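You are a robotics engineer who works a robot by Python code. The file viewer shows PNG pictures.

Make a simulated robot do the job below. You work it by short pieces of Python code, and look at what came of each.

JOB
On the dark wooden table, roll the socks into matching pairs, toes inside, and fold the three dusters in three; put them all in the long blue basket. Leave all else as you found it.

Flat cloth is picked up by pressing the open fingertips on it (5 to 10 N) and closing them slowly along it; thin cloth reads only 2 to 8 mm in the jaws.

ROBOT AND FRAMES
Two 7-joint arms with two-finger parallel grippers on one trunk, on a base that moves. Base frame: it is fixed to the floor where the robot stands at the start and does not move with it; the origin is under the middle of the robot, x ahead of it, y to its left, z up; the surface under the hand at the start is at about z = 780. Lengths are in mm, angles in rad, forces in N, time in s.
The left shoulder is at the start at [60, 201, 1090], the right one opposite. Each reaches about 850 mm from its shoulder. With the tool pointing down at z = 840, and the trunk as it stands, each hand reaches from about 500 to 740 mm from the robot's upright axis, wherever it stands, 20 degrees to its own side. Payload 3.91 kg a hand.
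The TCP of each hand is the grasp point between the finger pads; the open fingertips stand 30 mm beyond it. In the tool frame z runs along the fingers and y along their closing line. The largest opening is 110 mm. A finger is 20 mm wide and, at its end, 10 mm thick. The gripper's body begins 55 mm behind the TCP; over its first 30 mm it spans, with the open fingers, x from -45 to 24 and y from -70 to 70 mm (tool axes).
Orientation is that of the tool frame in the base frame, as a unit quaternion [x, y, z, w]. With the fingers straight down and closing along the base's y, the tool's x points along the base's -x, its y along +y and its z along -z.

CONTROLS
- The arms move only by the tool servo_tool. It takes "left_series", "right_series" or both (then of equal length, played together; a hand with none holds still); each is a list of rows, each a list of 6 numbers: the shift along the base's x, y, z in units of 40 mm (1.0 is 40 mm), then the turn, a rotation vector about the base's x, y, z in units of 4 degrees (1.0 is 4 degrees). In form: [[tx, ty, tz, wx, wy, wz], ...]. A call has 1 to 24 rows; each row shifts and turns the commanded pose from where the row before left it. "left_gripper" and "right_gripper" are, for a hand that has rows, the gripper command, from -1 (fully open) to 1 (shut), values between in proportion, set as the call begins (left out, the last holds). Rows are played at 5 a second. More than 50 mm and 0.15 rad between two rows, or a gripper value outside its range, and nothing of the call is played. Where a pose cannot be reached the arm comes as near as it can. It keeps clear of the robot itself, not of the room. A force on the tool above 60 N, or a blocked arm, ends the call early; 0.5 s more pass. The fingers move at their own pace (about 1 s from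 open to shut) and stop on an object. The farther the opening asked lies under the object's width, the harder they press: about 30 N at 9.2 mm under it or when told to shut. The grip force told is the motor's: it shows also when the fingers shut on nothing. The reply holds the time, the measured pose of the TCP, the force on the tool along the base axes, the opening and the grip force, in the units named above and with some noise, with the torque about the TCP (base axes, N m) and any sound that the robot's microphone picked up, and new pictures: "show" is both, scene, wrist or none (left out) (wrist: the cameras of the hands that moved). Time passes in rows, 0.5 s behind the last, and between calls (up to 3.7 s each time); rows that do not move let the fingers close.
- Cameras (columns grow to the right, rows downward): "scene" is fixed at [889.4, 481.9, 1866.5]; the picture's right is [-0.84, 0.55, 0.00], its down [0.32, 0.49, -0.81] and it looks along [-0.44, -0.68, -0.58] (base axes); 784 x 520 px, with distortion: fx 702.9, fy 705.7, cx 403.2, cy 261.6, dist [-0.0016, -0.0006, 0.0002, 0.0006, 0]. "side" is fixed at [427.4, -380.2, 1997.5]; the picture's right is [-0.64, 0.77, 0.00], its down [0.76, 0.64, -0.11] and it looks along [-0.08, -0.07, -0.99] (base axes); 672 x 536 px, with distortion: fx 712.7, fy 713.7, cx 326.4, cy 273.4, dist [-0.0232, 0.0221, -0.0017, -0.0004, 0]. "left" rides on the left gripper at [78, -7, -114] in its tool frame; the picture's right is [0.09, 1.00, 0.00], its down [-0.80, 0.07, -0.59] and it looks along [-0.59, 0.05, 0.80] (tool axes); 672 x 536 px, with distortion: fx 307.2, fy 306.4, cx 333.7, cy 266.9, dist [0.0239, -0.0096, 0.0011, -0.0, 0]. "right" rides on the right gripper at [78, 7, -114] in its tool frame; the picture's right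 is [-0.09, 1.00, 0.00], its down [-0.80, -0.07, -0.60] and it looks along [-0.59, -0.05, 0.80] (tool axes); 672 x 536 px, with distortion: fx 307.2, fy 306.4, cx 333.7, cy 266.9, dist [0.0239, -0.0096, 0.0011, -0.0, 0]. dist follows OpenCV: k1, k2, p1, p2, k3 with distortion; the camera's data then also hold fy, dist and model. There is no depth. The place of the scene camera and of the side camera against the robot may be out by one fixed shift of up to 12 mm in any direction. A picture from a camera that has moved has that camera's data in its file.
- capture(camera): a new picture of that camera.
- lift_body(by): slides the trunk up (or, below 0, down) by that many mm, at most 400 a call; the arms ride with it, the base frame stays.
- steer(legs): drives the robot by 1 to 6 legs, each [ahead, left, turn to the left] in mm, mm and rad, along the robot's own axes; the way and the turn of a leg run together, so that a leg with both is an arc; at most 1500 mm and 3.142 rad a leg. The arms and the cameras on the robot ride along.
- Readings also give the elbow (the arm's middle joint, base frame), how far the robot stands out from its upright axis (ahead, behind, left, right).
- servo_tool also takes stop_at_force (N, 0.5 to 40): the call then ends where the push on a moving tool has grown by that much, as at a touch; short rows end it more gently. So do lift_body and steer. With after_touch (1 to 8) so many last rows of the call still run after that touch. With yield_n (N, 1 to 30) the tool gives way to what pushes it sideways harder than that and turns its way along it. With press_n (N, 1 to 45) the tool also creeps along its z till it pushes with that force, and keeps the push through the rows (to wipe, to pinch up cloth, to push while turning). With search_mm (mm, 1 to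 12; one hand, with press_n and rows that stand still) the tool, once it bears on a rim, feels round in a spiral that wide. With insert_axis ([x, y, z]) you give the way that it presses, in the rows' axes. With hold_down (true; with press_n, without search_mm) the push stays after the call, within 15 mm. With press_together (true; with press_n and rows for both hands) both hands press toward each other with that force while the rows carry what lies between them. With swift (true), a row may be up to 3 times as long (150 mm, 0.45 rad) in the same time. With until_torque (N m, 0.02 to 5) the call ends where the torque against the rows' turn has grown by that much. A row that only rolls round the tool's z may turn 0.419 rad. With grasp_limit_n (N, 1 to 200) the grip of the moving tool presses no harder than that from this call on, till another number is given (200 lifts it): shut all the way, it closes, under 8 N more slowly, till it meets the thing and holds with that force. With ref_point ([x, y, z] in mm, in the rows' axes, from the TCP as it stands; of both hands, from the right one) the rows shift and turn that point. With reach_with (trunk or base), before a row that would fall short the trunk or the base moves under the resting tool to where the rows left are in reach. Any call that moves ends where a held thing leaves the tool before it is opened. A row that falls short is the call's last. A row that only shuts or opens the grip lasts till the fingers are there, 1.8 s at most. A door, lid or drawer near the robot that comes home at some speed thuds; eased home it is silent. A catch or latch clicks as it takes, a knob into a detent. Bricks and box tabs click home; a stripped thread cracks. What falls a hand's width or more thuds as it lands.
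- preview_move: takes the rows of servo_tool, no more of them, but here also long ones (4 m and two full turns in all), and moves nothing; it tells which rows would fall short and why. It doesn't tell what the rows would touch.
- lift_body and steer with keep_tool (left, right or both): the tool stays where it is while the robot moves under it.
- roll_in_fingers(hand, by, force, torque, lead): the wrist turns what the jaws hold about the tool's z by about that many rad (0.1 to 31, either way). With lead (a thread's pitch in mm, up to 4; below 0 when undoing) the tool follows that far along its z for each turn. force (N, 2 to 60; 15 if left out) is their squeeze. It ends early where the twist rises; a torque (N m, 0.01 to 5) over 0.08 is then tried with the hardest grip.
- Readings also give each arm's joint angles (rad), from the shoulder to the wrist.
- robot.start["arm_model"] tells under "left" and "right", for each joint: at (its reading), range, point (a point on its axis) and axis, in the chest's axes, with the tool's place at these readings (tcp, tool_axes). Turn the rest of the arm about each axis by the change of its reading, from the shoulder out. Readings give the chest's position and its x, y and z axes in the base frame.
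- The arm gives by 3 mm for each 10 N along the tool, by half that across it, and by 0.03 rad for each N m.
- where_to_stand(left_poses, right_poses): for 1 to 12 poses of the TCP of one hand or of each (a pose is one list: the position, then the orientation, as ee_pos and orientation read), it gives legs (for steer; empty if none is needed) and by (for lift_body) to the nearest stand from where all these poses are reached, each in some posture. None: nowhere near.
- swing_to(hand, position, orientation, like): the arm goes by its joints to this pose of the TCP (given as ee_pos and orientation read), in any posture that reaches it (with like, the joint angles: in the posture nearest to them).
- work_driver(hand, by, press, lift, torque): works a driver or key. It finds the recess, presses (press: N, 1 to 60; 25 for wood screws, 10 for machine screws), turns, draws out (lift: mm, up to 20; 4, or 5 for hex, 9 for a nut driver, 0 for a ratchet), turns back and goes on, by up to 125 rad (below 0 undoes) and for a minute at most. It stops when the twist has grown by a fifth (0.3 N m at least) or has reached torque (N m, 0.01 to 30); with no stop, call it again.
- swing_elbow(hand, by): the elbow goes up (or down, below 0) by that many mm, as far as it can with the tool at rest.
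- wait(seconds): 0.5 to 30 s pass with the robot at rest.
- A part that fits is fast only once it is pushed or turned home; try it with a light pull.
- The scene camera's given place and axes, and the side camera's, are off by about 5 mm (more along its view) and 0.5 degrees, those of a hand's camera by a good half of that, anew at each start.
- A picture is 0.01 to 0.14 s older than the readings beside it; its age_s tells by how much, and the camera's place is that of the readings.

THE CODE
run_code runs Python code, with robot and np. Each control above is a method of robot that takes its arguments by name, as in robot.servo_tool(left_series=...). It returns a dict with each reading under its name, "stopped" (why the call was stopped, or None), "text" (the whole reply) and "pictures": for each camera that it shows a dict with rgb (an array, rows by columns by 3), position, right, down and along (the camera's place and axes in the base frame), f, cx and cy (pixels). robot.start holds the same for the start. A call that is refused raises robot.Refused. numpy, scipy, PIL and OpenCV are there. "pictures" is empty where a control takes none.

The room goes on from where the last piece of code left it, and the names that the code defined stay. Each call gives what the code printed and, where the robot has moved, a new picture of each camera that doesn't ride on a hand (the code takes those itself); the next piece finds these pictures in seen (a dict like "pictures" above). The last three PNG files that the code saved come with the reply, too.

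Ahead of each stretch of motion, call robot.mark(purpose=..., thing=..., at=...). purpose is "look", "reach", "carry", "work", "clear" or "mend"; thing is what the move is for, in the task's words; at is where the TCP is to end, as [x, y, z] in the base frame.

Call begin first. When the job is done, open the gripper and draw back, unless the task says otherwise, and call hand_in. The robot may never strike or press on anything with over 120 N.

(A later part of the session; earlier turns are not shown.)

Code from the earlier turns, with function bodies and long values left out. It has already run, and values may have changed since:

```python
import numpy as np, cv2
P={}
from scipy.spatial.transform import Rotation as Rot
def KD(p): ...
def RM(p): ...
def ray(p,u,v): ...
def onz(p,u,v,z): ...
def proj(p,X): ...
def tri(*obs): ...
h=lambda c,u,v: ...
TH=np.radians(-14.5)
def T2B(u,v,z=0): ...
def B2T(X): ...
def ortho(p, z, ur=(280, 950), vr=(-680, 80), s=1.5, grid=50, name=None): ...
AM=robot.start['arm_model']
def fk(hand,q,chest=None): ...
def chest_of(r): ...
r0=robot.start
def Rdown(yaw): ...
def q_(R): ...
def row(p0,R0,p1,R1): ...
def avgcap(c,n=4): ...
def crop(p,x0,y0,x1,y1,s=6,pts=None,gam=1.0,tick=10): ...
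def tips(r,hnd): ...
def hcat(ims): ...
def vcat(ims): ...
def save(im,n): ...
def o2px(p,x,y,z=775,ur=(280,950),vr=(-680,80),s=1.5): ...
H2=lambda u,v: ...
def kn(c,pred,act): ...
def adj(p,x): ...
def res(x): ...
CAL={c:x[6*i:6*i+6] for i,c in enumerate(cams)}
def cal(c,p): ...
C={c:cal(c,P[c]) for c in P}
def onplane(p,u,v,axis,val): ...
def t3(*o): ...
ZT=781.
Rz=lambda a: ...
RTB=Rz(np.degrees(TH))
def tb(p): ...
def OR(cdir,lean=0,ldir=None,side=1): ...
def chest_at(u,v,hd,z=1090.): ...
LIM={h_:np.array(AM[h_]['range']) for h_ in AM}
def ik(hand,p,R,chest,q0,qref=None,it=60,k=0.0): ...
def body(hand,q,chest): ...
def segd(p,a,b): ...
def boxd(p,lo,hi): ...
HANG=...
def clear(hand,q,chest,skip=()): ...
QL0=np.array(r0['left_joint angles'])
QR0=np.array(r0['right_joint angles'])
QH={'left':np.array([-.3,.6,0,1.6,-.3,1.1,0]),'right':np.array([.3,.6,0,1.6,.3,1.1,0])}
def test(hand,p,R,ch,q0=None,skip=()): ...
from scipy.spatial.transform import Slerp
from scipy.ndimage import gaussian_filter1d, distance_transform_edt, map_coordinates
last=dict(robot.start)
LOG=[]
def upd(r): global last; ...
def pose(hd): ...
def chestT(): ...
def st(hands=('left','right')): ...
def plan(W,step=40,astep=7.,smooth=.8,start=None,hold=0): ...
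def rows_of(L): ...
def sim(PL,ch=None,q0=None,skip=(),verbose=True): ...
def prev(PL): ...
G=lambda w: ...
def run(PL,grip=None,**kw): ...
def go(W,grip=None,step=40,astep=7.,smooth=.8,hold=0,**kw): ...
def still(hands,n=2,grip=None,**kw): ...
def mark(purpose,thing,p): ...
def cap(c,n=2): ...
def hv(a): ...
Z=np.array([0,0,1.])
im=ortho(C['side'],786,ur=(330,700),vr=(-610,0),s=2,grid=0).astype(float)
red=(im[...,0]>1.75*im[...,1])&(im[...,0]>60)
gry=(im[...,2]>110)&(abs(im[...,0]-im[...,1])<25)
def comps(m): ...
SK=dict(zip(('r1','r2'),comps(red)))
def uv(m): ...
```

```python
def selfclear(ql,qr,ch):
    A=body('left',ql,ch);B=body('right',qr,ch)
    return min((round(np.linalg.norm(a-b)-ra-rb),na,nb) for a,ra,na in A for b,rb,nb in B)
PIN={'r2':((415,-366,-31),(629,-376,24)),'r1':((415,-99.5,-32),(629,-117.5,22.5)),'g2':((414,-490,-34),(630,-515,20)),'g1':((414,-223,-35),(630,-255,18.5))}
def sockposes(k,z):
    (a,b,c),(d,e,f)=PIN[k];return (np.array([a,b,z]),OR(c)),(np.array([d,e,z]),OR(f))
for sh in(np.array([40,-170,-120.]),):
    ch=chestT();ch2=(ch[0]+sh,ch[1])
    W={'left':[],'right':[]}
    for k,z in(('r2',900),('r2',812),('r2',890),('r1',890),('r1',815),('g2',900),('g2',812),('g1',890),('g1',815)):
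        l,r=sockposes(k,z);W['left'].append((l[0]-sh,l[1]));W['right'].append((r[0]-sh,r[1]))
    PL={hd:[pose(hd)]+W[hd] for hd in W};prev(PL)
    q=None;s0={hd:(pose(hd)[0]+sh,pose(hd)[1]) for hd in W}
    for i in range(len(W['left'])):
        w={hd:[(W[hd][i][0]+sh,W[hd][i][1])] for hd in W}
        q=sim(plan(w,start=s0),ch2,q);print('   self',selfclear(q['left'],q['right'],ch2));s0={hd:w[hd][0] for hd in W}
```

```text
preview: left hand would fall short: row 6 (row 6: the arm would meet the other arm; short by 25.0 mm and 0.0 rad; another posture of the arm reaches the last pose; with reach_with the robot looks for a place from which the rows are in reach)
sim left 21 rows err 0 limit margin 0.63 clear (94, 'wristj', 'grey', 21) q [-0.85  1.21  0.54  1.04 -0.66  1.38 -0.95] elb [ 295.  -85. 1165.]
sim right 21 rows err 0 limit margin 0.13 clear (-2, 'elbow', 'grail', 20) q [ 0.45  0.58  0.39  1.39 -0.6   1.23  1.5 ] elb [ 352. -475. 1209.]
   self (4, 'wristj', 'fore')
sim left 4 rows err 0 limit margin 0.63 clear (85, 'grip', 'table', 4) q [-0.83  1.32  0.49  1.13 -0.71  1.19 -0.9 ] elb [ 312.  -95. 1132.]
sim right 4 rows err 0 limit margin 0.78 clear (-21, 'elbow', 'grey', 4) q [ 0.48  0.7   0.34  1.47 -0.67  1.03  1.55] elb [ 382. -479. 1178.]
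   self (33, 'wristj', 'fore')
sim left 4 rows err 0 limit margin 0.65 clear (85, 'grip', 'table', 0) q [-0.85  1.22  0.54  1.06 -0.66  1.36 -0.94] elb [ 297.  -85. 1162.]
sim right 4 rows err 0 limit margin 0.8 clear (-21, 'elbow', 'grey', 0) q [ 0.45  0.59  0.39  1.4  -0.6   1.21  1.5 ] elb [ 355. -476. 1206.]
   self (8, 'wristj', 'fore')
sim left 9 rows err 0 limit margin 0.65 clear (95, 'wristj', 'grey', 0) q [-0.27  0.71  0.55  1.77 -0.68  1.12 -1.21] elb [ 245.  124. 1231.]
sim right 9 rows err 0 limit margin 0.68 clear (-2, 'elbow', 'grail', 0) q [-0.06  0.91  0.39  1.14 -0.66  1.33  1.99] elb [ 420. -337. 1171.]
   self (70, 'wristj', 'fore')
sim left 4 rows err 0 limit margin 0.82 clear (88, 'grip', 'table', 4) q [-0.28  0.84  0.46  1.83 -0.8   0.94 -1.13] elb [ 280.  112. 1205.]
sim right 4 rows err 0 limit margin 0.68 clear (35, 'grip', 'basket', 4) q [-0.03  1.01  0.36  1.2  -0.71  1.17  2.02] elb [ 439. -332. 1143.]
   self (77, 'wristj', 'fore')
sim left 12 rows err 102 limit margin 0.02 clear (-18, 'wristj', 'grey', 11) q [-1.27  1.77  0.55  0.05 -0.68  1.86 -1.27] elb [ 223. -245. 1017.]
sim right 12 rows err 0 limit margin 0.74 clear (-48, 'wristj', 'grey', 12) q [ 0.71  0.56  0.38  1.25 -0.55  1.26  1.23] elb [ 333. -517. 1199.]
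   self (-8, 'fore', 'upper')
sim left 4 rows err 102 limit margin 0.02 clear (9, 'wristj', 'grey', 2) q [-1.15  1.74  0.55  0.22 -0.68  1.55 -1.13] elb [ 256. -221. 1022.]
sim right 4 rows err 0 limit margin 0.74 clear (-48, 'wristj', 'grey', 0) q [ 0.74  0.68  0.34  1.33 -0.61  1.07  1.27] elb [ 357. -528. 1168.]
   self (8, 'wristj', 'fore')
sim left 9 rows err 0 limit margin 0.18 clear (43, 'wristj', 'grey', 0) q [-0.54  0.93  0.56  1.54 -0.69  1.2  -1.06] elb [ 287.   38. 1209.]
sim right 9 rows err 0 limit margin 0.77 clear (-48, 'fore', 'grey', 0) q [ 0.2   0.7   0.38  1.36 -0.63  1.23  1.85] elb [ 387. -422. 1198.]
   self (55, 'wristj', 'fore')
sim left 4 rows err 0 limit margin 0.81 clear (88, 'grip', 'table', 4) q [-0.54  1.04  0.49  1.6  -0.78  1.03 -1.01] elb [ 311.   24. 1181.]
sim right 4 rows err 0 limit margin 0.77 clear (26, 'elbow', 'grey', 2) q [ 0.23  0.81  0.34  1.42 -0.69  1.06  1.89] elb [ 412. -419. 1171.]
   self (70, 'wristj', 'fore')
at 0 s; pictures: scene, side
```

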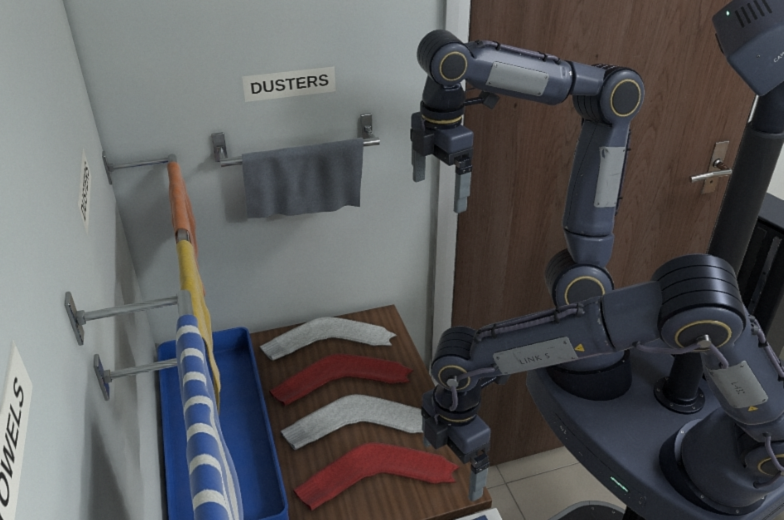

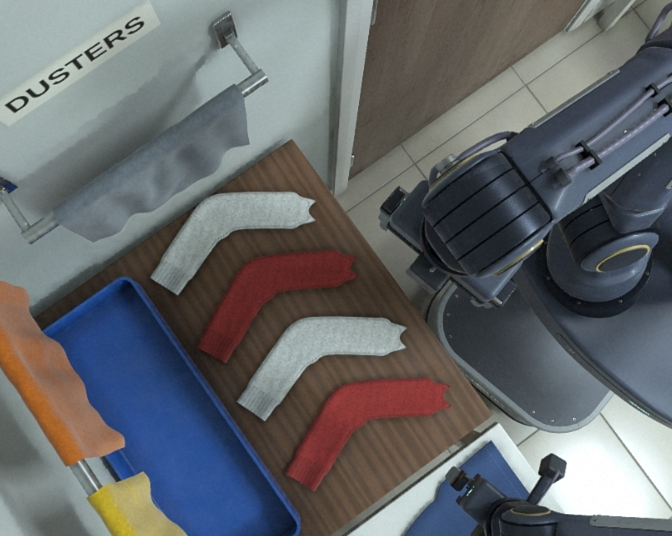

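```python
def ik3(hand,p,R,chest,q0,j3):
    q=np.array(q0,float);q[2]=j3;lo,hi=LIM[hand].T;idx=[0,1,3,4,5,6]
    for i in range(40):
        pos,Rt,pts,axs=fk(hand,q,chest)
        e=np.r_[(p-pos)/300,Rot.from_matrix(R@Rt.T).as_rotvec()]
        J=np.vstack([np.cross(axs,pos-pts).T/300,axs.T])[:,idx]
        dq=J.T@np.linalg.solve(J@J.T+2e-3*np.eye(6),e);n=np.abs(dq).max();q[idx]+=dq*min(1,.4/max(n,1e-9));q=np.clip(q,lo+.03,hi-.03)
        if n<2e-3:break
    pos,Rt,_,_=fk(hand,q,chest);return q,np.linalg.norm(p-pos)+100*Rot.from_matrix(R@Rt.T).magnitude()
for stn in[(35,-130,-35,1090),(35,-170,-35,1090),(35,-170,-45,1090),(35,-170,-45,1030),(35,-200,-35,1030),(35,-200,-45,1030),(35,-140,-55,1030),(35,-170,-55,1030)]:
    ch=chest_at(*stn);print(stn)
    for k,z in(('g2',812),('g2',880),('r1',815)):
        t,c=sockposes(k,z);o=[]
        for j in(0,.4):
            ql,el=ik3('left',*c,ch,QH['left'],-j);qr,er=ik3('right',*t,ch,QH['right'],j)
            o.append(f"eL{el:.0f} j4 {ql[3]:.2f} j7 {ql[6]:.1f} {clear('left',ql,ch)} eR{er:.0f} j4 {qr[3]:.2f} j7 {qr[6]:.1f} {clear('right',qr,ch)} self{selfclear(ql,qr,ch)[0]}")
        print('  ',k,z,' | '.join(o))
```

```text
(35, -130, -35, 1090)
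   g2 812 eL205 j4 0.06 j7 -0.4 (-17, 'grip', 'table') eR0 j4 1.48 j7 2.2 (20, 'elbow', 'rwall') self-19 | eL215 j4 0.06 j7 -0.3 (-25, 'grip', 'table') eR0 j4 1.48 j7 2.5 (-44, 'elbow', 'rwall') self8
   g2 880 eL186 j4 0.06 j7 -0.4 (30, 'wristj', 'rwall') eR0 j4 1.51 j7 2.1 (-18, 'wristj', 'grey') self-25 | eL191 j4 0.06 j7 -0.3 (45, 'grip', 'table') eR0 j4 1.51 j7 2.4 (-31, 'elbow', 'rwall') self4
   r1 815 eL0 j4 1.61 j7 -0.5 (35, 'grip', 'basket') eR0 j4 1.35 j7 2.8 (88, 'grip', 'table') self63 | eL0 j4 1.61 j7 -0.9 (35, 'grip', 'basket') eR14 j4 1.35 j7 3.0 (88, 'grip', 'table') self69
(35, -170, -35, 1090)
   g2 812 eL0 j4 0.19 j7 -0.4 (28, 'wristj', 'rwall') eR0 j4 1.53 j7 2.3 (0, 'elbow', 'rwall') self49 | eL0 j4 0.19 j7 -0.4 (28, 'wristj', 'rwall') eR0 j4 1.53 j7 2.6 (-68, 'elbow', 'rwall') self44
   g2 880 eL0 j4 0.29 j7 -0.3 (-28, 'wristj', 'grey') eR0 j4 1.56 j7 2.2 (-18, 'wristj', 'grey') self51 | eL0 j4 0.29 j7 -0.4 (-28, 'wristj', 'grey') eR0 j4 1.56 j7 2.5 (-55, 'elbow', 'rwall') self42
   r1 815 eL0 j4 1.64 j7 -0.6 (35, 'grip', 'basket') eR0 j4 1.26 j7 2.8 (88, 'grip', 'table') self41 | eL0 j4 1.64 j7 -1.0 (35, 'grip', 'basket') eR15 j4 1.26 j7 3.0 (88, 'grip', 'table') self52
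(35, -170, -45, 1090)
   g2 812 eL0 j4 0.70 j7 -0.3 (28, 'wristj', 'rwall') eR0 j4 1.37 j7 2.2 (19, 'elbow', 'rwall') self74 | eL0 j4 0.70 j7 -0.4 (28, 'wristj', 'rwall') eR0 j4 1.37 j7 2.5 (-47, 'elbow', 'rwall') self57
   g2 880 eL0 j4 0.73 j7 -0.3 (-28, 'wristj', 'grey') eR0 j4 1.40 j7 2.2 (-18, 'wristj', 'grey') self70 | eL0 j4 0.73 j7 -0.4 (-28, 'wristj', 'grey') eR0 j4 1.39 j7 2.4 (-37, 'elbow', 'rwall') self51
   r1 815 eL0 j4 1.75 j7 -0.6 (35, 'grip', 'basket') eR0 j4 1.14 j7 2.7 (88, 'grip', 'table') self8 | eL0 j4 1.75 j7 -1.0 (35, 'grip', 'basket') eR2 j4 1.14 j7 3.0 (88, 'grip', 'table') self24
(35, -170, -45, 1030)
   g2 812 eL0 j4 0.73 j7 -0.3 (28, 'wristj', 'rwall') eR0 j4 1.39 j7 2.2 (26, 'elbow', 'rwall') self70 | eL0 j4 0.73 j7 -0.4 (28, 'wristj', 'rwall') eR0 j4 1.39 j7 2.4 (-38, 'elbow', 'rwall') self52
   g2 880 eL0 j4 0.71 j7 -0.3 (-28, 'wristj', 'grey') eR0 j4 1.38 j7 2.1 (-18, 'wristj', 'grey') self64 | eL0 j4 0.71 j7 -0.4 (-28, 'wristj', 'grey') eR0 j4 1.38 j7 2.3 (-25, 'elbow', 'rwall') self45
   r1 815 eL0 j4 1.77 j7 -0.7 (35, 'grip', 'basket') eR0 j4 1.16 j7 2.7 (88, 'grip', 'table') self1 | eL0 j4 1.77 j7 -1.0 (35, 'grip', 'basket') eR0 j4 1.16 j7 3.0 (88, 'grip', 'table') self13
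(35, -200, -35, 1030)
   g2 812 eL0 j4 0.60 j7 -0.3 (28, 'wristj', 'rwall') eR0 j4 1.59 j7 2.3 (-6, 'elbow', 'rwall') self60 | eL0 j4 0.60 j7 -0.4 (28, 'wristj', 'rwall') eR0 j4 1.59 j7 2.6 (-74, 'elbow', 'rwall') self43
   g2 880 eL0 j4 0.57 j7 -0.3 (-28, 'wristj', 'grey') eR0 j4 1.58 j7 2.3 (-18, 'wristj', 'grey') self54 | eL0 j4 0.57 j7 -0.4 (-28, 'wristj', 'grey') eR0 j4 1.58 j7 2.5 (-60, 'elbow', 'rwall') self38
   r1 815 eL0 j4 1.69 j7 -0.7 (35, 'grip', 'basket') eR0 j4 1.20 j7 2.8 (88, 'grip', 'table') self20 | eL0 j4 1.69 j7 -1.0 (35, 'grip', 'basket') eR11 j4 1.20 j7 3.0 (88, 'grip', 'table') self28
(35, -200, -45, 1030)
   g2 812 eL0 j4 0.90 j7 -0.3 (28, 'wristj', 'rwall') eR0 j4 1.43 j7 2.2 (12, 'elbow', 'rwall') self74 | eL0 j4 0.90 j7 -0.4 (28, 'wristj', 'rwall') eR0 j4 1.43 j7 2.5 (-55, 'elbow', 'rwall') self54
   g2 880 eL0 j4 0.88 j7 -0.3 (-28, 'wristj', 'grey') eR0 j4 1.42 j7 2.2 (-18, 'wristj', 'grey') self67 | eL0 j4 0.88 j7 -0.4 (-28, 'wristj', 'grey') eR0 j4 1.42 j7 2.4 (-43, 'elbow', 'rwall') self46
   r1 815 eL0 j4 1.78 j7 -0.8 (35, 'grip', 'basket') eR0 j4 1.08 j7 2.7 (88, 'grip', 'table') self-15 | eL0 j4 1.78 j7 -1.1 (35, 'grip', 'basket') eR0 j4 1.08 j7 3.0 (88, 'grip', 'table') self-3
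(35, -140, -55, 1030)
   g2 812 eL0 j4 0.84 j7 -0.2 (28, 'wristj', 'rwall') eR0 j4 1.17 j7 2.0 (37, 'fore', 'grey') self76 | eL0 j4 0.84 j7 -0.4 (28, 'wristj', 'rwall') eR0 j4 1.17 j7 2.2 (6, 'elbow', 'rwall') self58
   g2 880 eL0 j4 0.82 j7 -0.2 (-28, 'wristj', 'grey') eR0 j4 1.15 j7 2.0 (-18, 'wristj', 'grey') self71 | eL0 j4 0.82 j7 -0.4 (-28, 'wristj', 'grey') eR0 j4 1.15 j7 2.2 (-18, 'wristj', 'grey') self51
   r1 815 eL0 j4 1.83 j7 -0.7 (35, 'grip', 'basket') eR0 j4 1.13 j7 2.6 (88, 'grip', 'table') self-17 | eL0 j4 1.83 j7 -1.0 (35, 'grip', 'basket') eR0 j4 1.13 j7 2.8 (88, 'grip', 'table') self-6
(35, -170, -55, 1030)
   g2 812 eL0 j4 0.99 j7 -0.2 (28, 'wristj', 'rwall') eR0 j4 1.22 j7 2.1 (34, 'fore', 'grey') self79 | eL0 j4 0.99 j7 -0.4 (27, 'fore', 'grey') eR0 j4 1.22 j7 2.3 (-13, 'elbow', 'rwall') self60
   g2 880 eL0 j4 0.97 j7 -0.2 (-28, 'wristj', 'grey') eR0 j4 1.20 j7 2.0 (-18, 'wristj', 'grey') self73 | eL0 j4 0.97 j7 -0.4 (-28, 'wristj', 'grey') eR0 j4 1.20 j7 2.3 (-18, 'wristj', 'grey') self52
   r1 815 eL0 j4 1.84 j7 -0.8 (35, 'grip', 'basket') eR0 j4 1.06 j7 2.6 (88, 'grip', 'table') self-34 | eL0 j4 1.84 j7 -1.1 (35, 'grip', 'basket') eR0 j4 1.06 j7 2.8 (88, 'grip', 'table') self-22
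at 0 s; pictures: none, as the robot has not moved
```

```python
def sockposes(k,z):
    (a,b,c),(d,e,f)=PIN[k];ln=20 if k[0]=='g' else 0
    Rl=OR(f,ln,f-90,1);Rr=OR(c,0,None,-1)
    return {'left':(np.array([d,e,z-30])-30*Rl[:,2]+Z*10*np.sin(np.radians(ln)),Rl),'right':(np.array([a,b,z]),Rr)}
for stn in[(20,-110,-35,1090),(30,-110,-40,1090),(30,-90,-40,1090)]:
    ch=chest_at(*stn);print(stn)
    for k,z in(('r1',815),('r1',880),('r2',815),('g2',812),('g2',850),('g1',880)):
        s=sockposes(k,z);o=[]
        for j in(0,.4):
            ql,el=ik3('left',*s['left'],ch,QH['left'],-j);qr,er=ik3('right',*s['right'],ch,QH['right'],j)
            o.append(f"eL{el:.0f} j4 {ql[3]:.2f} j7 {ql[6]:.1f} {clear('left',ql,ch)} eR{er:.0f} j4 {qr[3]:.2f} j7 {qr[6]:.1f} {clear('right',qr,ch)} self{selfclear(ql,qr,ch)[0]}")
        print('  ',k,z,' | '.join(o))
# turn under resting tools
ql,qr=QL0,QR0
for t in np.linspace(0,1,6):
    ch=chest_at(20*t,-110*t,14.5-49.5*t)
    ql,e1,_=ik('left',*pose('left'),ch,ql);qr,e2,_=ik('right',*pose('right'),ch,qr)
    print(round(e1),ql.round(2),round(e2),qr.round(2),clear('right',qr,ch),selfclear(ql,qr,ch))
```

```text
(20, -110, -35, 1090)
   r1 815 eL0 j4 1.52 j7 -0.5 (35, 'grip', 'basket') eR0 j4 1.33 j7 -0.4 (88, 'grip', 'table') self73 | eL0 j4 1.52 j7 -0.9 (35, 'grip', 'basket') eR0 j4 1.33 j7 -0.1 (88, 'grip', 'table') self75
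   r1 880 eL0 j4 1.54 j7 -0.5 (79, 'wristj', 'yellow') eR0 j4 1.35 j7 -0.4 (153, 'grip', 'table') self68 | eL0 j4 1.54 j7 -0.8 (79, 'wristj', 'yellow') eR0 j4 1.35 j7 -0.1 (153, 'grip', 'table') self60
   r2 815 eL0 j4 0.78 j7 -0.3 (35, 'grip', 'basket') eR0 j4 1.52 j7 -0.8 (88, 'grip', 'table') self72 | eL0 j4 0.78 j7 -0.4 (35, 'grip', 'basket') eR0 j4 1.52 j7 -0.5 (28, 'elbow', 'rwall') self54
   g2 812 eL0 j4 0.51 j7 -0.4 (34, 'grip', 'basket') eR0 j4 1.38 j7 -1.0 (16, 'cam', 'rwall') self74 | eL0 j4 0.51 j7 -0.5 (34, 'grip', 'basket') eR0 j4 1.38 j7 -0.8 (-26, 'elbow', 'rwall') self72
   g2 850 eL0 j4 0.56 j7 -0.3 (46, 'wristj', 'grey') eR0 j4 1.40 j7 -1.0 (4, 'fore', 'grey') self74 | eL0 j4 0.56 j7 -0.5 (46, 'wristj', 'grey') eR0 j4 1.40 j7 -0.8 (-20, 'elbow', 'rwall') self71
   g1 880 eL0 j4 1.54 j7 -0.7 (97, 'grip', 'basket') eR0 j4 1.53 j7 -0.5 (153, 'grip', 'table') self74 | eL0 j4 1.54 j7 -1.2 (97, 'grip', 'basket') eR0 j4 1.53 j7 -0.2 (124, 'elbow', 'rwall') self62
(30, -110, -40, 1090)
   r1 815 eL0 j4 1.62 j7 -0.5 (35, 'grip', 'basket') eR0 j4 1.31 j7 -0.4 (88, 'grip', 'table') self60 | eL0 j4 1.62 j7 -0.9 (35, 'grip', 'basket') eR0 j4 1.31 j7 -0.1 (88, 'grip', 'table') self68
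   r1 880 eL0 j4 1.65 j7 -0.5 (79, 'wristj', 'yellow') eR0 j4 1.34 j7 -0.5 (153, 'grip', 'table') self56 | eL0 j4 1.65 j7 -0.8 (79, 'wristj', 'yellow') eR0 j4 1.34 j7 -0.2 (153, 'grip', 'table') self56
   r2 815 eL0 j4 0.96 j7 -0.2 (35, 'grip', 'basket') eR0 j4 1.49 j7 -0.8 (88, 'grip', 'table') self80 | eL0 j4 0.96 j7 -0.4 (35, 'grip', 'basket') eR0 j4 1.49 j7 -0.5 (34, 'elbow', 'rwall') self64
   g2 812 eL0 j4 0.76 j7 -0.3 (34, 'grip', 'basket') eR0 j4 1.34 j7 -1.0 (16, 'cam', 'rwall') self74 | eL0 j4 0.76 j7 -0.5 (34, 'grip', 'basket') eR0 j4 1.34 j7 -0.8 (-19, 'elbow', 'rwall') self74
   g2 850 eL0 j4 0.79 j7 -0.3 (46, 'wristj', 'grey') eR0 j4 1.36 j7 -1.1 (6, 'fore', 'grey') self74 | eL0 j4 0.79 j7 -0.5 (46, 'wristj', 'grey') eR0 j4 1.36 j7 -0.8 (-13, 'elbow', 'rwall') self74
   g1 880 eL0 j4 1.65 j7 -0.7 (97, 'grip', 'basket') eR0 j4 1.51 j7 -0.6 (153, 'grip', 'table') self74 | eL0 j4 1.65 j7 -1.2 (97, 'grip', 'basket') eR0 j4 1.51 j7 -0.3 (130, 'elbow', 'rwall') self67
(30, -90, -40, 1090)
   r1 815 eL0 j4 1.60 j7 -0.4 (35, 'grip', 'basket') eR0 j4 1.35 j7 -0.5 (88, 'grip', 'table') self72 | eL0 j4 1.60 j7 -0.8 (35, 'grip', 'basket') eR0 j4 1.35 j7 -0.1 (88, 'grip', 'table') self77
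   r1 880 eL0 j4 1.62 j7 -0.5 (79, 'wristj', 'yellow') eR0 j4 1.37 j7 -0.5 (153, 'grip', 'table') self66 | eL0 j4 1.62 j7 -0.8 (79, 'wristj', 'yellow') eR0 j4 1.37 j7 -0.2 (153, 'grip', 'table') self65
   r2 815 eL0 j4 0.87 j7 -0.2 (35, 'grip', 'basket') eR0 j4 1.47 j7 -0.9 (88, 'grip', 'table') self78 | eL0 j4 0.87 j7 -0.4 (35, 'grip', 'basket') eR0 j4 1.47 j7 -0.6 (44, 'elbow', 'rwall') self62
   g2 812 eL0 j4 0.62 j7 -0.3 (34, 'grip', 'basket') eR0 j4 1.30 j7 -1.1 (16, 'cam', 'rwall') self74 | eL0 j4 0.62 j7 -0.5 (34, 'grip', 'basket') eR0 j4 1.30 j7 -0.9 (-5, 'elbow', 'rwall') self74
   g2 850 eL0 j4 0.66 j7 -0.3 (46, 'wristj', 'grey') eR0 j4 1.32 j7 -1.1 (7, 'fore', 'grey') self74 | eL0 j4 0.66 j7 -0.5 (46, 'wristj', 'grey') eR0 j4 1.32 j7 -0.9 (1, 'elbow', 'rwall') self74
   g1 880 eL0 j4 1.61 j7 -0.7 (97, 'grip', 'basket') eR0 j4 1.52 j7 -0.6 (153, 'grip', 'table') self74 | eL0 j4 1.61 j7 -1.1 (97, 'grip', 'basket') eR0 j4 1.52 j7 -0.3 (136, 'elbow', 'rwall') self67
0 [-0.66  0.84 -0.03  1.48 -0.29  1.06  0.82] 0 [ 0.59 -0.23  0.43  1.41 -0.26  1.87 -0.25] (219, 'grip', 'grey') (252, 'cam', 'upper')
0 [-0.54  0.67 -0.1   1.68 -0.3   0.99  0.82] 0 [ 0.49 -0.06  0.71  1.36 -0.32  1.89 -0.05] (203, 'elbow', 'rwall') (256, 'wristj', 'grip')
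0 [-0.43  0.49 -0.19  1.86 -0.32  0.92  0.81] 0 [ 0.3   0.18  0.93  1.28 -0.45  1.93  0.17] (144, 'elbow', 'rwall') (256, 'wristj', 'grip')
0 [-0.31  0.3  -0.29  2.02 -0.35  0.88  0.77] 0 [ 0.02  0.41  1.    1.18 -0.58  1.99  0.3 ] (113, 'elbow', 'rwall') (256, 'fore', 'grip')
0 [-0.19  0.1  -0.42  2.15 -0.4   0.86  0.72] 1 [-0.3   0.55  0.86  1.05 -0.6   1.99  0.29] (117, 'elbow', 'rwall') (252, 'fore', 'grip')
0 [-0.06 -0.1  -0.57  2.24 -0.48  0.87  0.64] 2 [-0.58  0.67  0.72  0.91 -0.58  1.99  0.22] (133, 'elbow', 'rwall') (247, 'fore', 'grip')
at 0 s; pictures: none, as the robot has not moved
```

```python
s=sockposes('r1',950)
W={'left':[((560,-45,950),s['left'][1])],'right':[((412,-120,950),s['right'][1])]}
PL=plan(W);q=sim(PL);ok=prev(PL)
print([selfclear(*[sim({h_:PL[h_][:i+1]},verbose=False)[h_] for h_ in('left','right')],chestT())[0] for i in range(0,len(PL['left']),4)])
ql,qr=q['left'],q['right']
for t in np.linspace(0,1,6):
    ch=chest_at(25*t,-95*t,14.5-52.5*t)
    ql,e1,_=ik('left',*PL['left'][-1],ch,ql);qr,e2,_=ik('right',*PL['right'][-1],ch,qr)
    print(round(e1),ql.round(2),round(e2),qr.round(2),clear('right',qr,ch),selfclear(ql,qr,ch))
if ok:
    mark('reach','red sock',W['right'][0][0]);run(PL,{'left':46,'right':46});st()
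    save(cv2.resize(cap('right')['rgb'],None,fx=1.5,fy=1.5),'a.png');save(cv2.resize(cap('left')['rgb'],None,fx=1.5,fy=1.5),'b.png')
```

```text
sim left 14 rows err 0 limit margin 0.64 clear (140, 'grip', 'towel', 14) q [-0.6   1.37  0.27  0.69 -0.55  1.37 -0.56] elb [ 311.  132. 1218.]
sim right 14 rows err 0 limit margin 0.13 clear (209, 'elbow', 'grail', 14) q [ 0.39  0.4   0.48  2.13 -0.76  0.83 -0.13] elb [ 266. -299. 1365.]
preview: every row is in reach
[252, 182, 110, 55]
0 [-0.6   1.38  0.27  0.67 -0.55  1.38 -0.56] 0 [ 0.4   0.41  0.48  2.12 -0.76  0.83 -0.13] (210, 'elbow', 'grail') (46, 'fore', 'wristj')
0 [-0.4   1.14  0.23  1.04 -0.55  1.22 -0.48] 0 [ 0.17  0.6   0.54  1.99 -0.82  0.93 -0.03] (173, 'elbow', 'grail') (51, 'grip', 'grip')
0 [-0.21  0.93  0.18  1.32 -0.54  1.09 -0.44] 0 [-0.03  0.78  0.58  1.85 -0.86  1.01  0.  ] (152, 'elbow', 'grail') (51, 'grip', 'grip')
0 [-0.03  0.73  0.13  1.55 -0.53  0.98 -0.43] 0 [-0.23  0.94  0.62  1.7  -0.88  1.09 -0.01] (144, 'elbow', 'grail') (51, 'grip', 'grip')
0 [ 0.17  0.54  0.07  1.75 -0.5   0.88 -0.48] 0 [-0.41  1.09  0.66  1.54 -0.9   1.16 -0.05] (147, 'elbow', 'grail') (51, 'grip', 'grip')
0 [ 0.38  0.36 -0.    1.91 -0.46  0.8  -0.59] 0 [-0.6   1.21  0.7   1.4  -0.91  1.22 -0.1 ] (159, 'elbow', 'grail') (51, 'grip', 'grip')
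l p [559.5 -43.  950.7] z [-0.  0. -1.] y [ 0.92  0.39 -0.  ] w 45.9 gf 0.0 F [0.  0.  0.3] q [-0.595, 1.351, 0.26, 0.717, -0.536, 1.358, -0.555] elb [ 309.  135. 1223.] (141, 'grip', 'towel')
r p [ 411.1 -119.6  951.3] z [ 0. -0. -1.] y [-0.85  0.53 -0.  ] w 45.7 gf 0.0 F [-0.1  0.5 -0.1] q [0.382, 0.393, 0.483, 2.14, -0.757, 0.834, -0.112] elb [ 263. -298. 1367.] (212, 'elbow', 'grail')
t 4.0 stopped None chest [ 2.00e+00 -1.00e+00  1.09e+03] []
at 4 s; pictures: scene, side, a.png, b.png
```

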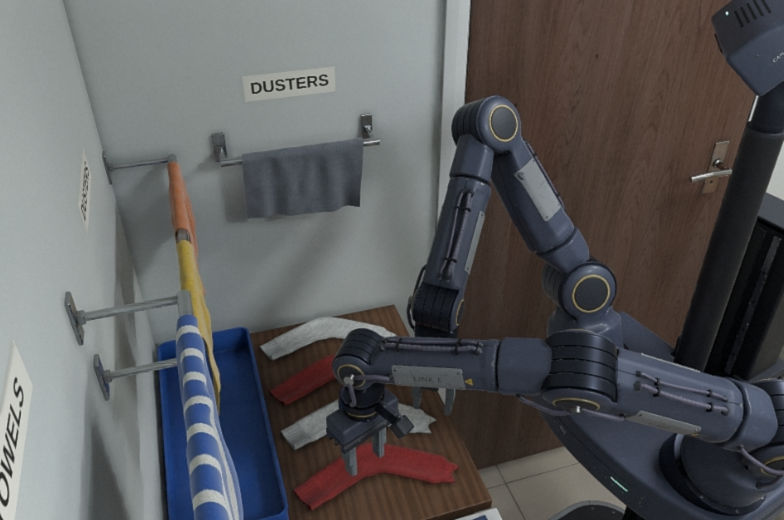

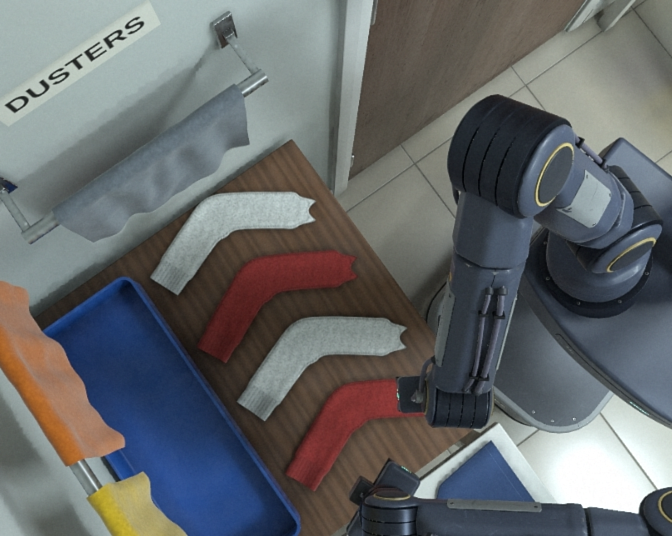

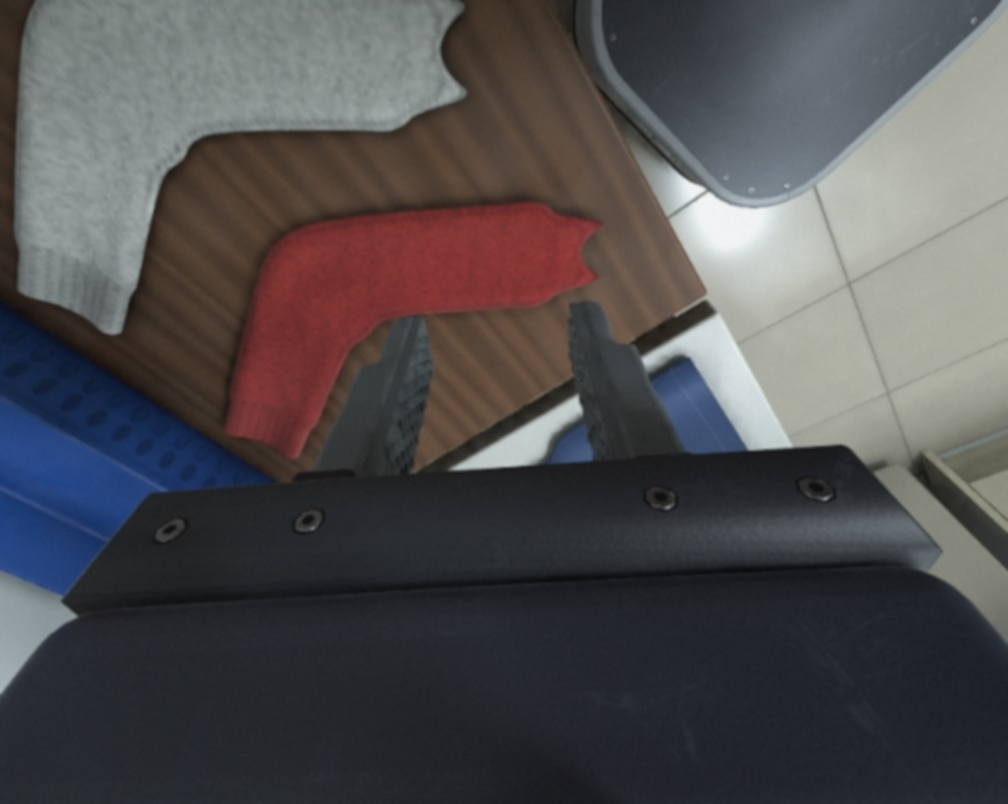

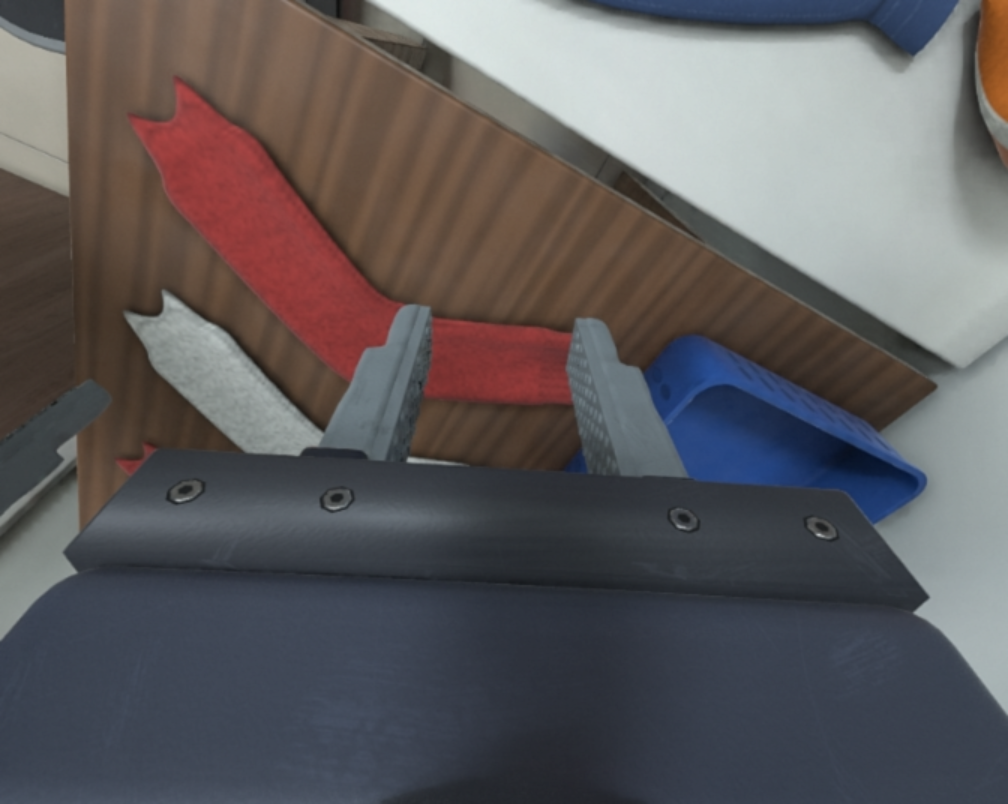

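```python
def leg_to(u,v,hd):
    x,y,a=last['robot x, y, heading'];d=tb([u,v,0])[:2]-[x,y];th=np.radians(hd)+TH-a
    d=(Rz(-np.degrees(a+th/2))[:2,:2]@d)/np.sinc(th/2/np.pi);return [float(d[0]),float(d[1]),float(th)]
leg=leg_to(25,-95,-38);print(leg)
mark('reach','red sock',pose('right')[0])
r=upd(robot.steer(legs=[leg],keep_tool='both'));st();x,y,a=last['robot x, y, heading'];print(B2T([x,y,0]),np.degrees(a-TH),last['stands out'])
W={'left':[],'right':[]};q=None;s0=None
for k,z in(('r1',815),('r1',880),('r2',880),('r2',815),('g2',850),('g2',812),('g1',880)):
    s=sockposes(k,z);print(k,z);q=sim(plan({h_:[s[h_]] for h_ in s},start=s0),q0=q);s0=s
```

```text
[46.22439756551918, -90.7672344929128, -0.9152978572970231]
l p [558.7 -46.2 951.2] z [-0.   -0.01 -1.  ] y [ 0.93  0.38 -0.  ] w 45.9 gf 0.1 F [0.  0.3 0.1] q [0.349, 0.335, -0.049, 1.923, -0.431, 0.791, -0.62] elb [ 369.   75. 1376.] (142, 'grip', 'towel')
r p [ 409.8 -121.2  951.4] z [-0. -0. -1.] y [-0.84  0.54  0.  ] w 45.7 gf 0.1 F [ 0.1  0.  -0.1] q [-0.613, 1.192, 0.677, 1.412, -0.883, 1.206, -0.094] elb [ 228. -350. 1269.] (163, 'elbow', 'grail')
t 12.0 stopped None chest [  28.  -95. 1090.] []
[ 24.79930945 -94.29424294   0.        ] -38.21211715203574 [440.0, 290.0, 430.0, 300.0]
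r1 815
sim left 6 rows err 0 limit margin 0.73 clear (35, 'grip', 'basket', 6) q [ 0.32  0.85 -0.07  1.58 -0.47  0.64 -0.51] elb [ 483.   -2. 1270.]
sim right 6 rows err 0 limit margin 0.59 clear (88, 'grip', 'table', 6) q [-0.65  1.46  0.55  1.35 -1.02  0.98 -0.03] elb [ 270. -315. 1193.]
r1 880
sim left 4 rows err 0 limit margin 1.06 clear (35, 'grip', 'basket', 0) q [ 0.3   0.71 -0.04  1.6  -0.44  0.77 -0.53] elb [ 456.   14. 1309.]
sim right 4 rows err 0 limit margin 0.59 clear (88, 'grip', 'table', 0) q [-0.65  1.34  0.61  1.37 -0.96  1.09 -0.06] elb [ 255. -325. 1229.]
r2 880
sim left 9 rows err 0 limit margin 0.84 clear (79, 'wristj', 'yellow', 0) q [-0.08  1.19 -0.    0.87 -0.38  1.14 -0.23] elb [ 457. -151. 1216.]
sim right 9 rows err 0 limit margin 0.72 clear (23, 'elbow', 'rwall', 9) q [-0.11  1.12  0.57  1.52 -1.    1.06 -0.55] elb [ 175. -492. 1239.]
r2 815
sim left 4 rows err 0 limit margin 0.75 clear (35, 'grip', 'basket', 4) q [-0.04  1.31 -0.01  0.84 -0.4   1.04 -0.23] elb [ 465. -162. 1177.]
sim right 4 rows err 0 limit margin 0.81 clear (22, 'elbow', 'rwall', 2) q [-0.1   1.25  0.5   1.49 -1.09  0.95 -0.51] elb [ 195. -492. 1202.]
g2 850
sim left 5 rows err 0 limit margin 0.59 clear (35, 'grip', 'basket', 0) q [-0.13  1.41  0.09  0.62 -0.37  0.87 -0.27] elb [ 446. -194. 1156.]
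sim right 5 rows err 0 limit margin 0.81 clear (-23, 'elbow', 'rwall', 5) q [ 0.09  1.16  0.54  1.35 -1.01  1.06 -0.8 ] elb [ 146. -538. 1208.]
g2 812
sim left 3 rows err 0 limit margin 0.55 clear (34, 'grip', 'basket', 3) q [-0.11  1.48  0.09  0.58 -0.37  0.83 -0.28] elb [ 447. -199. 1130.]
sim right 3 rows err 0 limit margin 0.83 clear (-24, 'elbow', 'rwall', 2) q [ 0.1   1.23  0.5   1.33 -1.05  1.   -0.79] elb [ 156. -539. 1185.]
g1 880
sim left 9 rows err 0 limit margin 0.55 clear (34, 'grip', 'basket', 0) q [ 0.29  0.78  0.14  1.59 -0.4   0.48 -0.51] elb [4.69e+02 1.00e+00 1.29e+03]
sim right 9 rows err 0 limit margin 0.83 clear (-24, 'elbow', 'rwall', 0) q [-0.39  1.21  0.58  1.53 -0.99  1.04 -0.17] elb [ 224. -413. 1243.]
at 12 s; pictures: scene, side
```

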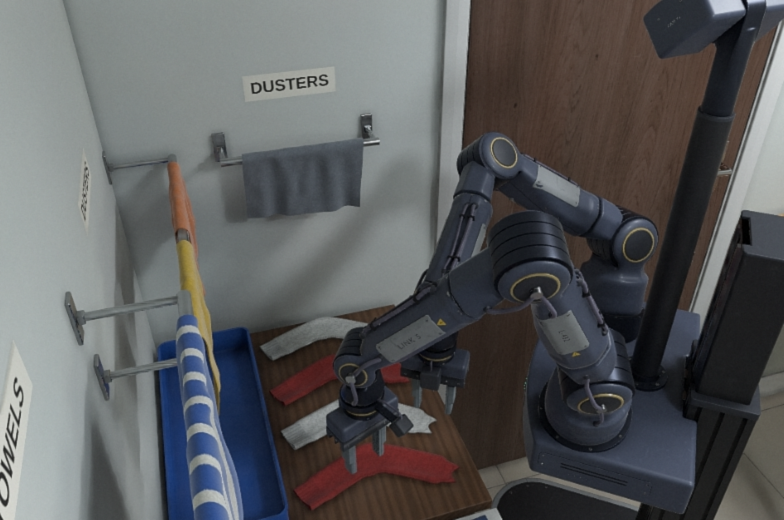

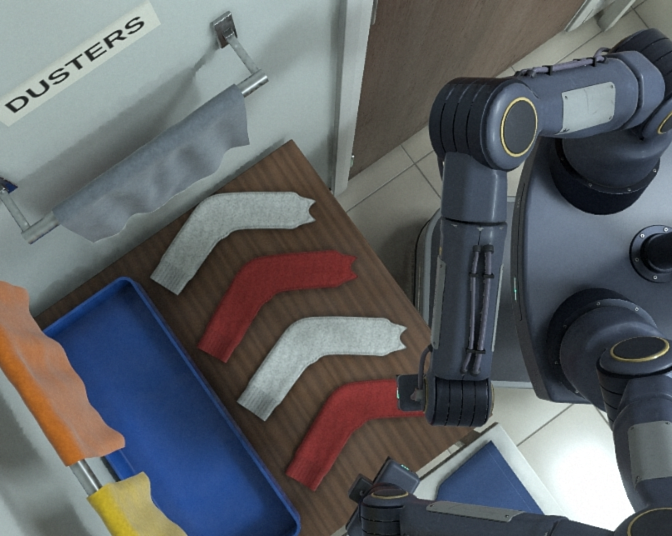

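```python
s=sockposes('r1',850)
qr,e=ik3('right',*s['right'],chestT(),last['right_joint angles'],-.1);print(qr.round(2),e)
q={'left':last['left_joint angles'],'right':qr};s0={'left':pose('left'),'right':s['right']}
for k,z in(('r1',815),('r1',880),('r2',880),('r2',815),('g2',850),('g2',812),('g1',880)):
    s1=sockposes(k,z);q=sim(plan({h_:[s1[h_]] for h_ in s1},start=s0),q0=q,verbose=k=='g2');s0=s1;print(k,z,selfclear(q['left'],q['right'],chestT()))
def swing(hd,p,R,like): return upd(robot.swing_to(hand=hd,position=[float(x) for x in tb(p)],orientation=q_(RTB@R),like=[float(x) for x in like]))
mark('reach','red sock',s['left'][0]);go({'left':[s['left']]})
mark('reach','red sock',s['right'][0]);swing('right',*s['right'],qr);st()
A=cap('left');B=cap('right')
save(hcat([A['rgb'],B['rgb']]),'a.png')
save(hcat([ortho(A,785,(520,720),(-200,-20),3,20),ortho(B,785,(330,530),(-200,-20),3,20)]),'b.png')
save(hcat([ortho(C['side'],785,(520,720),(-200,-20),3,20),ortho(C['side'],785,(330,530),(-200,-20),3,20)]),'c.png')
```

```text
[-1.08  1.29 -0.1   1.37 -0.11  0.79 -0.55] 6.278088033354068e-05
r1 815 (62, 'upper', 'fore')
r1 880 (59, 'upper', 'fore')
r2 880 (72, 'fore', 'wristj')
r2 815 (76, 'fore', 'wristj')
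sim left 5 rows err 0 limit margin 0.59 clear (35, 'grip', 'basket', 0) q [-0.13  1.41  0.09  0.62 -0.37  0.87 -0.27] elb [ 446. -194. 1156.]
sim right 5 rows err 0 limit margin 0.88 clear (7, 'fore', 'grey', 5) q [-0.33  1.09 -0.18  1.35 -0.25  0.81 -1.22] elb [ 195. -435. 1271.]
g2 850 (74, 'grip', 'grip')
sim left 3 rows err 0 limit margin 0.55 clear (34, 'grip', 'basket', 3) q [-0.11  1.48  0.09  0.58 -0.37  0.83 -0.28] elb [ 447. -199. 1130.]
sim right 3 rows err 0 limit margin 0.89 clear (7, 'fore', 'grey', 0) q [-0.31  1.17 -0.18  1.33 -0.26  0.74 -1.22] elb [ 209. -439. 1247.]
g2 812 (74, 'grip', 'grip')
g1 880 (74, 'grip', 'grip')
l p [ 628.9 -117.7  849.6] z [-0.  0. -1.] y [0.92 0.38 0.  ] w 45.9 gf 0.0 F [-0.1  0.1 -0.2] q [0.305, 0.77, -0.065, 1.597, -0.452, 0.703, -0.522] elb [ 466.    4. 1294.] (69, 'grip', 'basket')
r p [415.6 -99.6 850.5] z [-0.01 -0.   -1.  ] y [-0.85  0.53  0.  ] w 45.7 gf 0.0 F [0.3 0.2 0.2] q [-1.07, 1.293, -0.082, 1.361, -0.136, 0.799, -0.532] elb [ 217. -202. 1275.] (124, 'grip', 'table')
t 16.1 stopped None chest [  28.  -95. 1090.] []
at 16 s; pictures: scene, side, a.png, b.png, c.png
```

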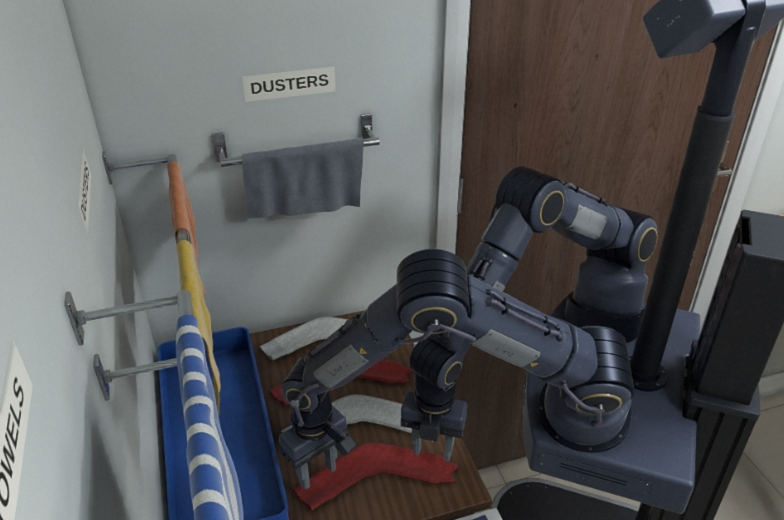

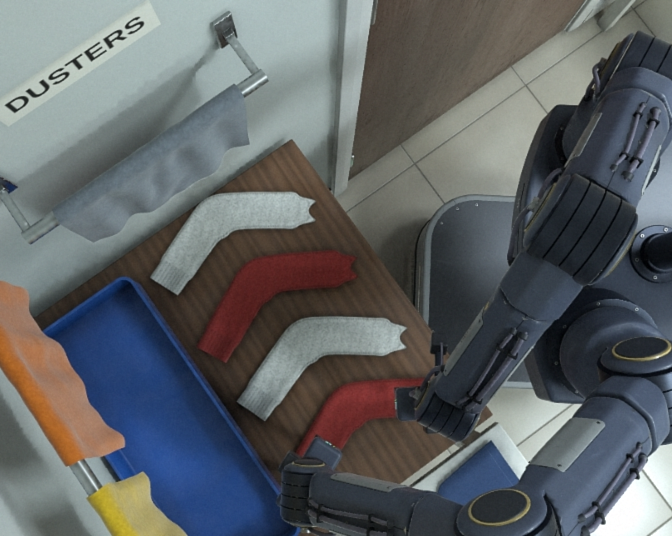

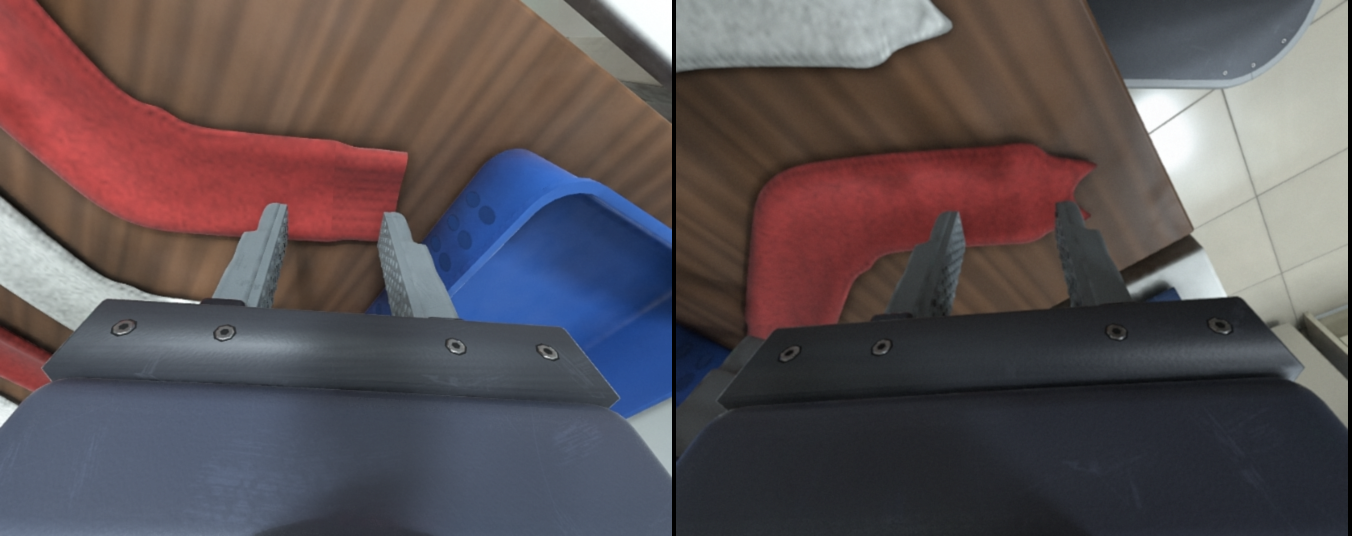

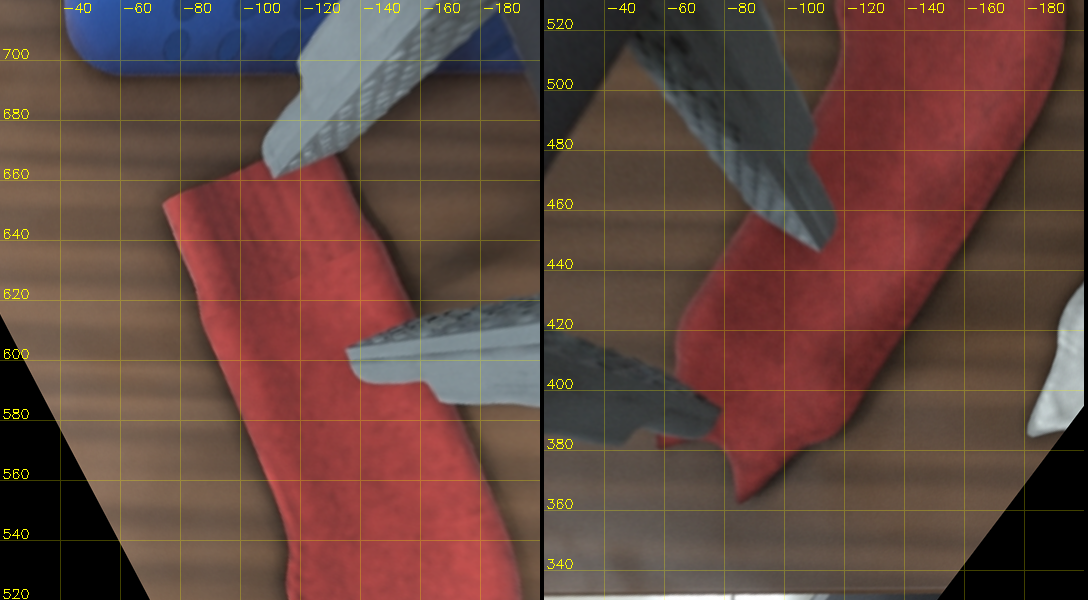

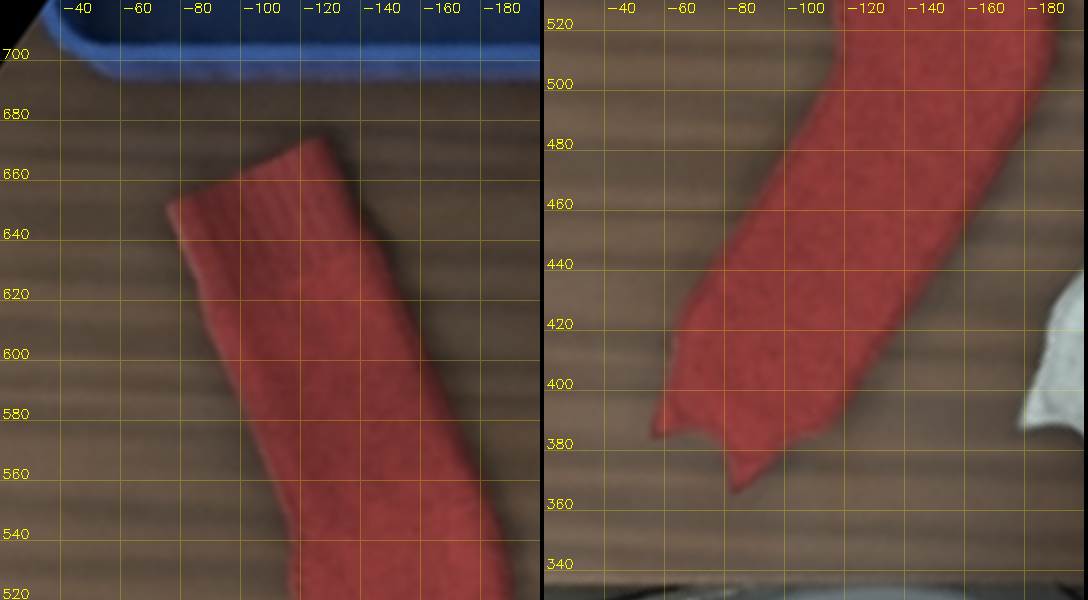

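```python
s=sockposes('r1',820)
mark('reach','red sock',s['left'][0]-8*Z)
go({h_:[s[h_]] for h_ in s},step=20)
r=still(['left','right'],6,press_n=6);print(r['text']);st()
A=cap('left');B=cap('right')
save(hcat([crop(A,130,100,530,330,2),crop(B,130,100,530,330,2)]),'a.png')
```

```text
time_s: 19.6
left_ee_pos: [578.0, -272.9, 812.2]
left_orientation: [0.656, 0.755, 0.001, 0.0]
left_contact_force: [-1.9, 0.5, 8.6]
left_mean force: [-0.31, 0.11, 1.9]
left_moment: [0.02, 0.04, 0.0]
left_grip_width: 46.1
left_finger_force: 0.2
left_joint angles: [0.318, 0.859, -0.082, 1.576, -0.466, 0.628, -0.508]
left_elbow: [464.0, -127.0, 1271.0]
right_ee_pos: [376.7, -200.6, 811.6]
right_orientation: [-0.37, 0.929, 0.0, 0.004]
right_contact_force: [-0.8, 0.7, 6.8]
right_mean force: [-0.02, 0.44, 2.3]
right_moment: [-0.01, 0.02, -0.01]
right_grip_width: 45.7
right_finger_force: 0.0
right_joint angles: [-1.056, 1.374, -0.082, 1.353, -0.145, 0.714, -0.527]
right_elbow: [173.0, -248.0, 1252.0]
left joints allow a turn about the tool's z of: [2.967, -3.665]
right joints allow a turn about the tool's z of: [3.491, -2.967]
trunk travel left (down, up): [-534.0, 56.0]
robot x, y, heading: [0.3, -97.4, -0.92]
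stands out: [540.0, 290.0, 420.0, 300.0]
chest position: [2.4, -99.0, 1090.5]
chest axes: [[0.6049, -0.7963, -0.0011], [0.7963, 0.6049, -0.0012], [0.0016, -0.0002, 1.0]]
l p [ 627.9 -119.5  812.2] z [ 0.  0. -1.] y [0.92 0.38 0.  ] w 46.1 gf 0.2 F [-2.   0.   8.6] q [0.318, 0.859, -0.082, 1.576, -0.466, 0.628, -0.508] elb [ 481.   -7. 1271.] (33, 'grip', 'basket')
r p [414.9 -99.9 811.6] z [ 0.01  0.   -1.  ] y [-0.85  0.53 -0.  ] w 45.7 gf 0.0 F [-0.9  0.5  6.8] q [-1.056, 1.374, -0.082, 1.353, -0.145, 0.714, -0.527] elb [ 230. -197. 1252.] (85, 'grip', 'table')
t 19.6 stopped None chest [  27.  -95. 1090.] []
at 20 s; pictures: scene, side, a.png
```

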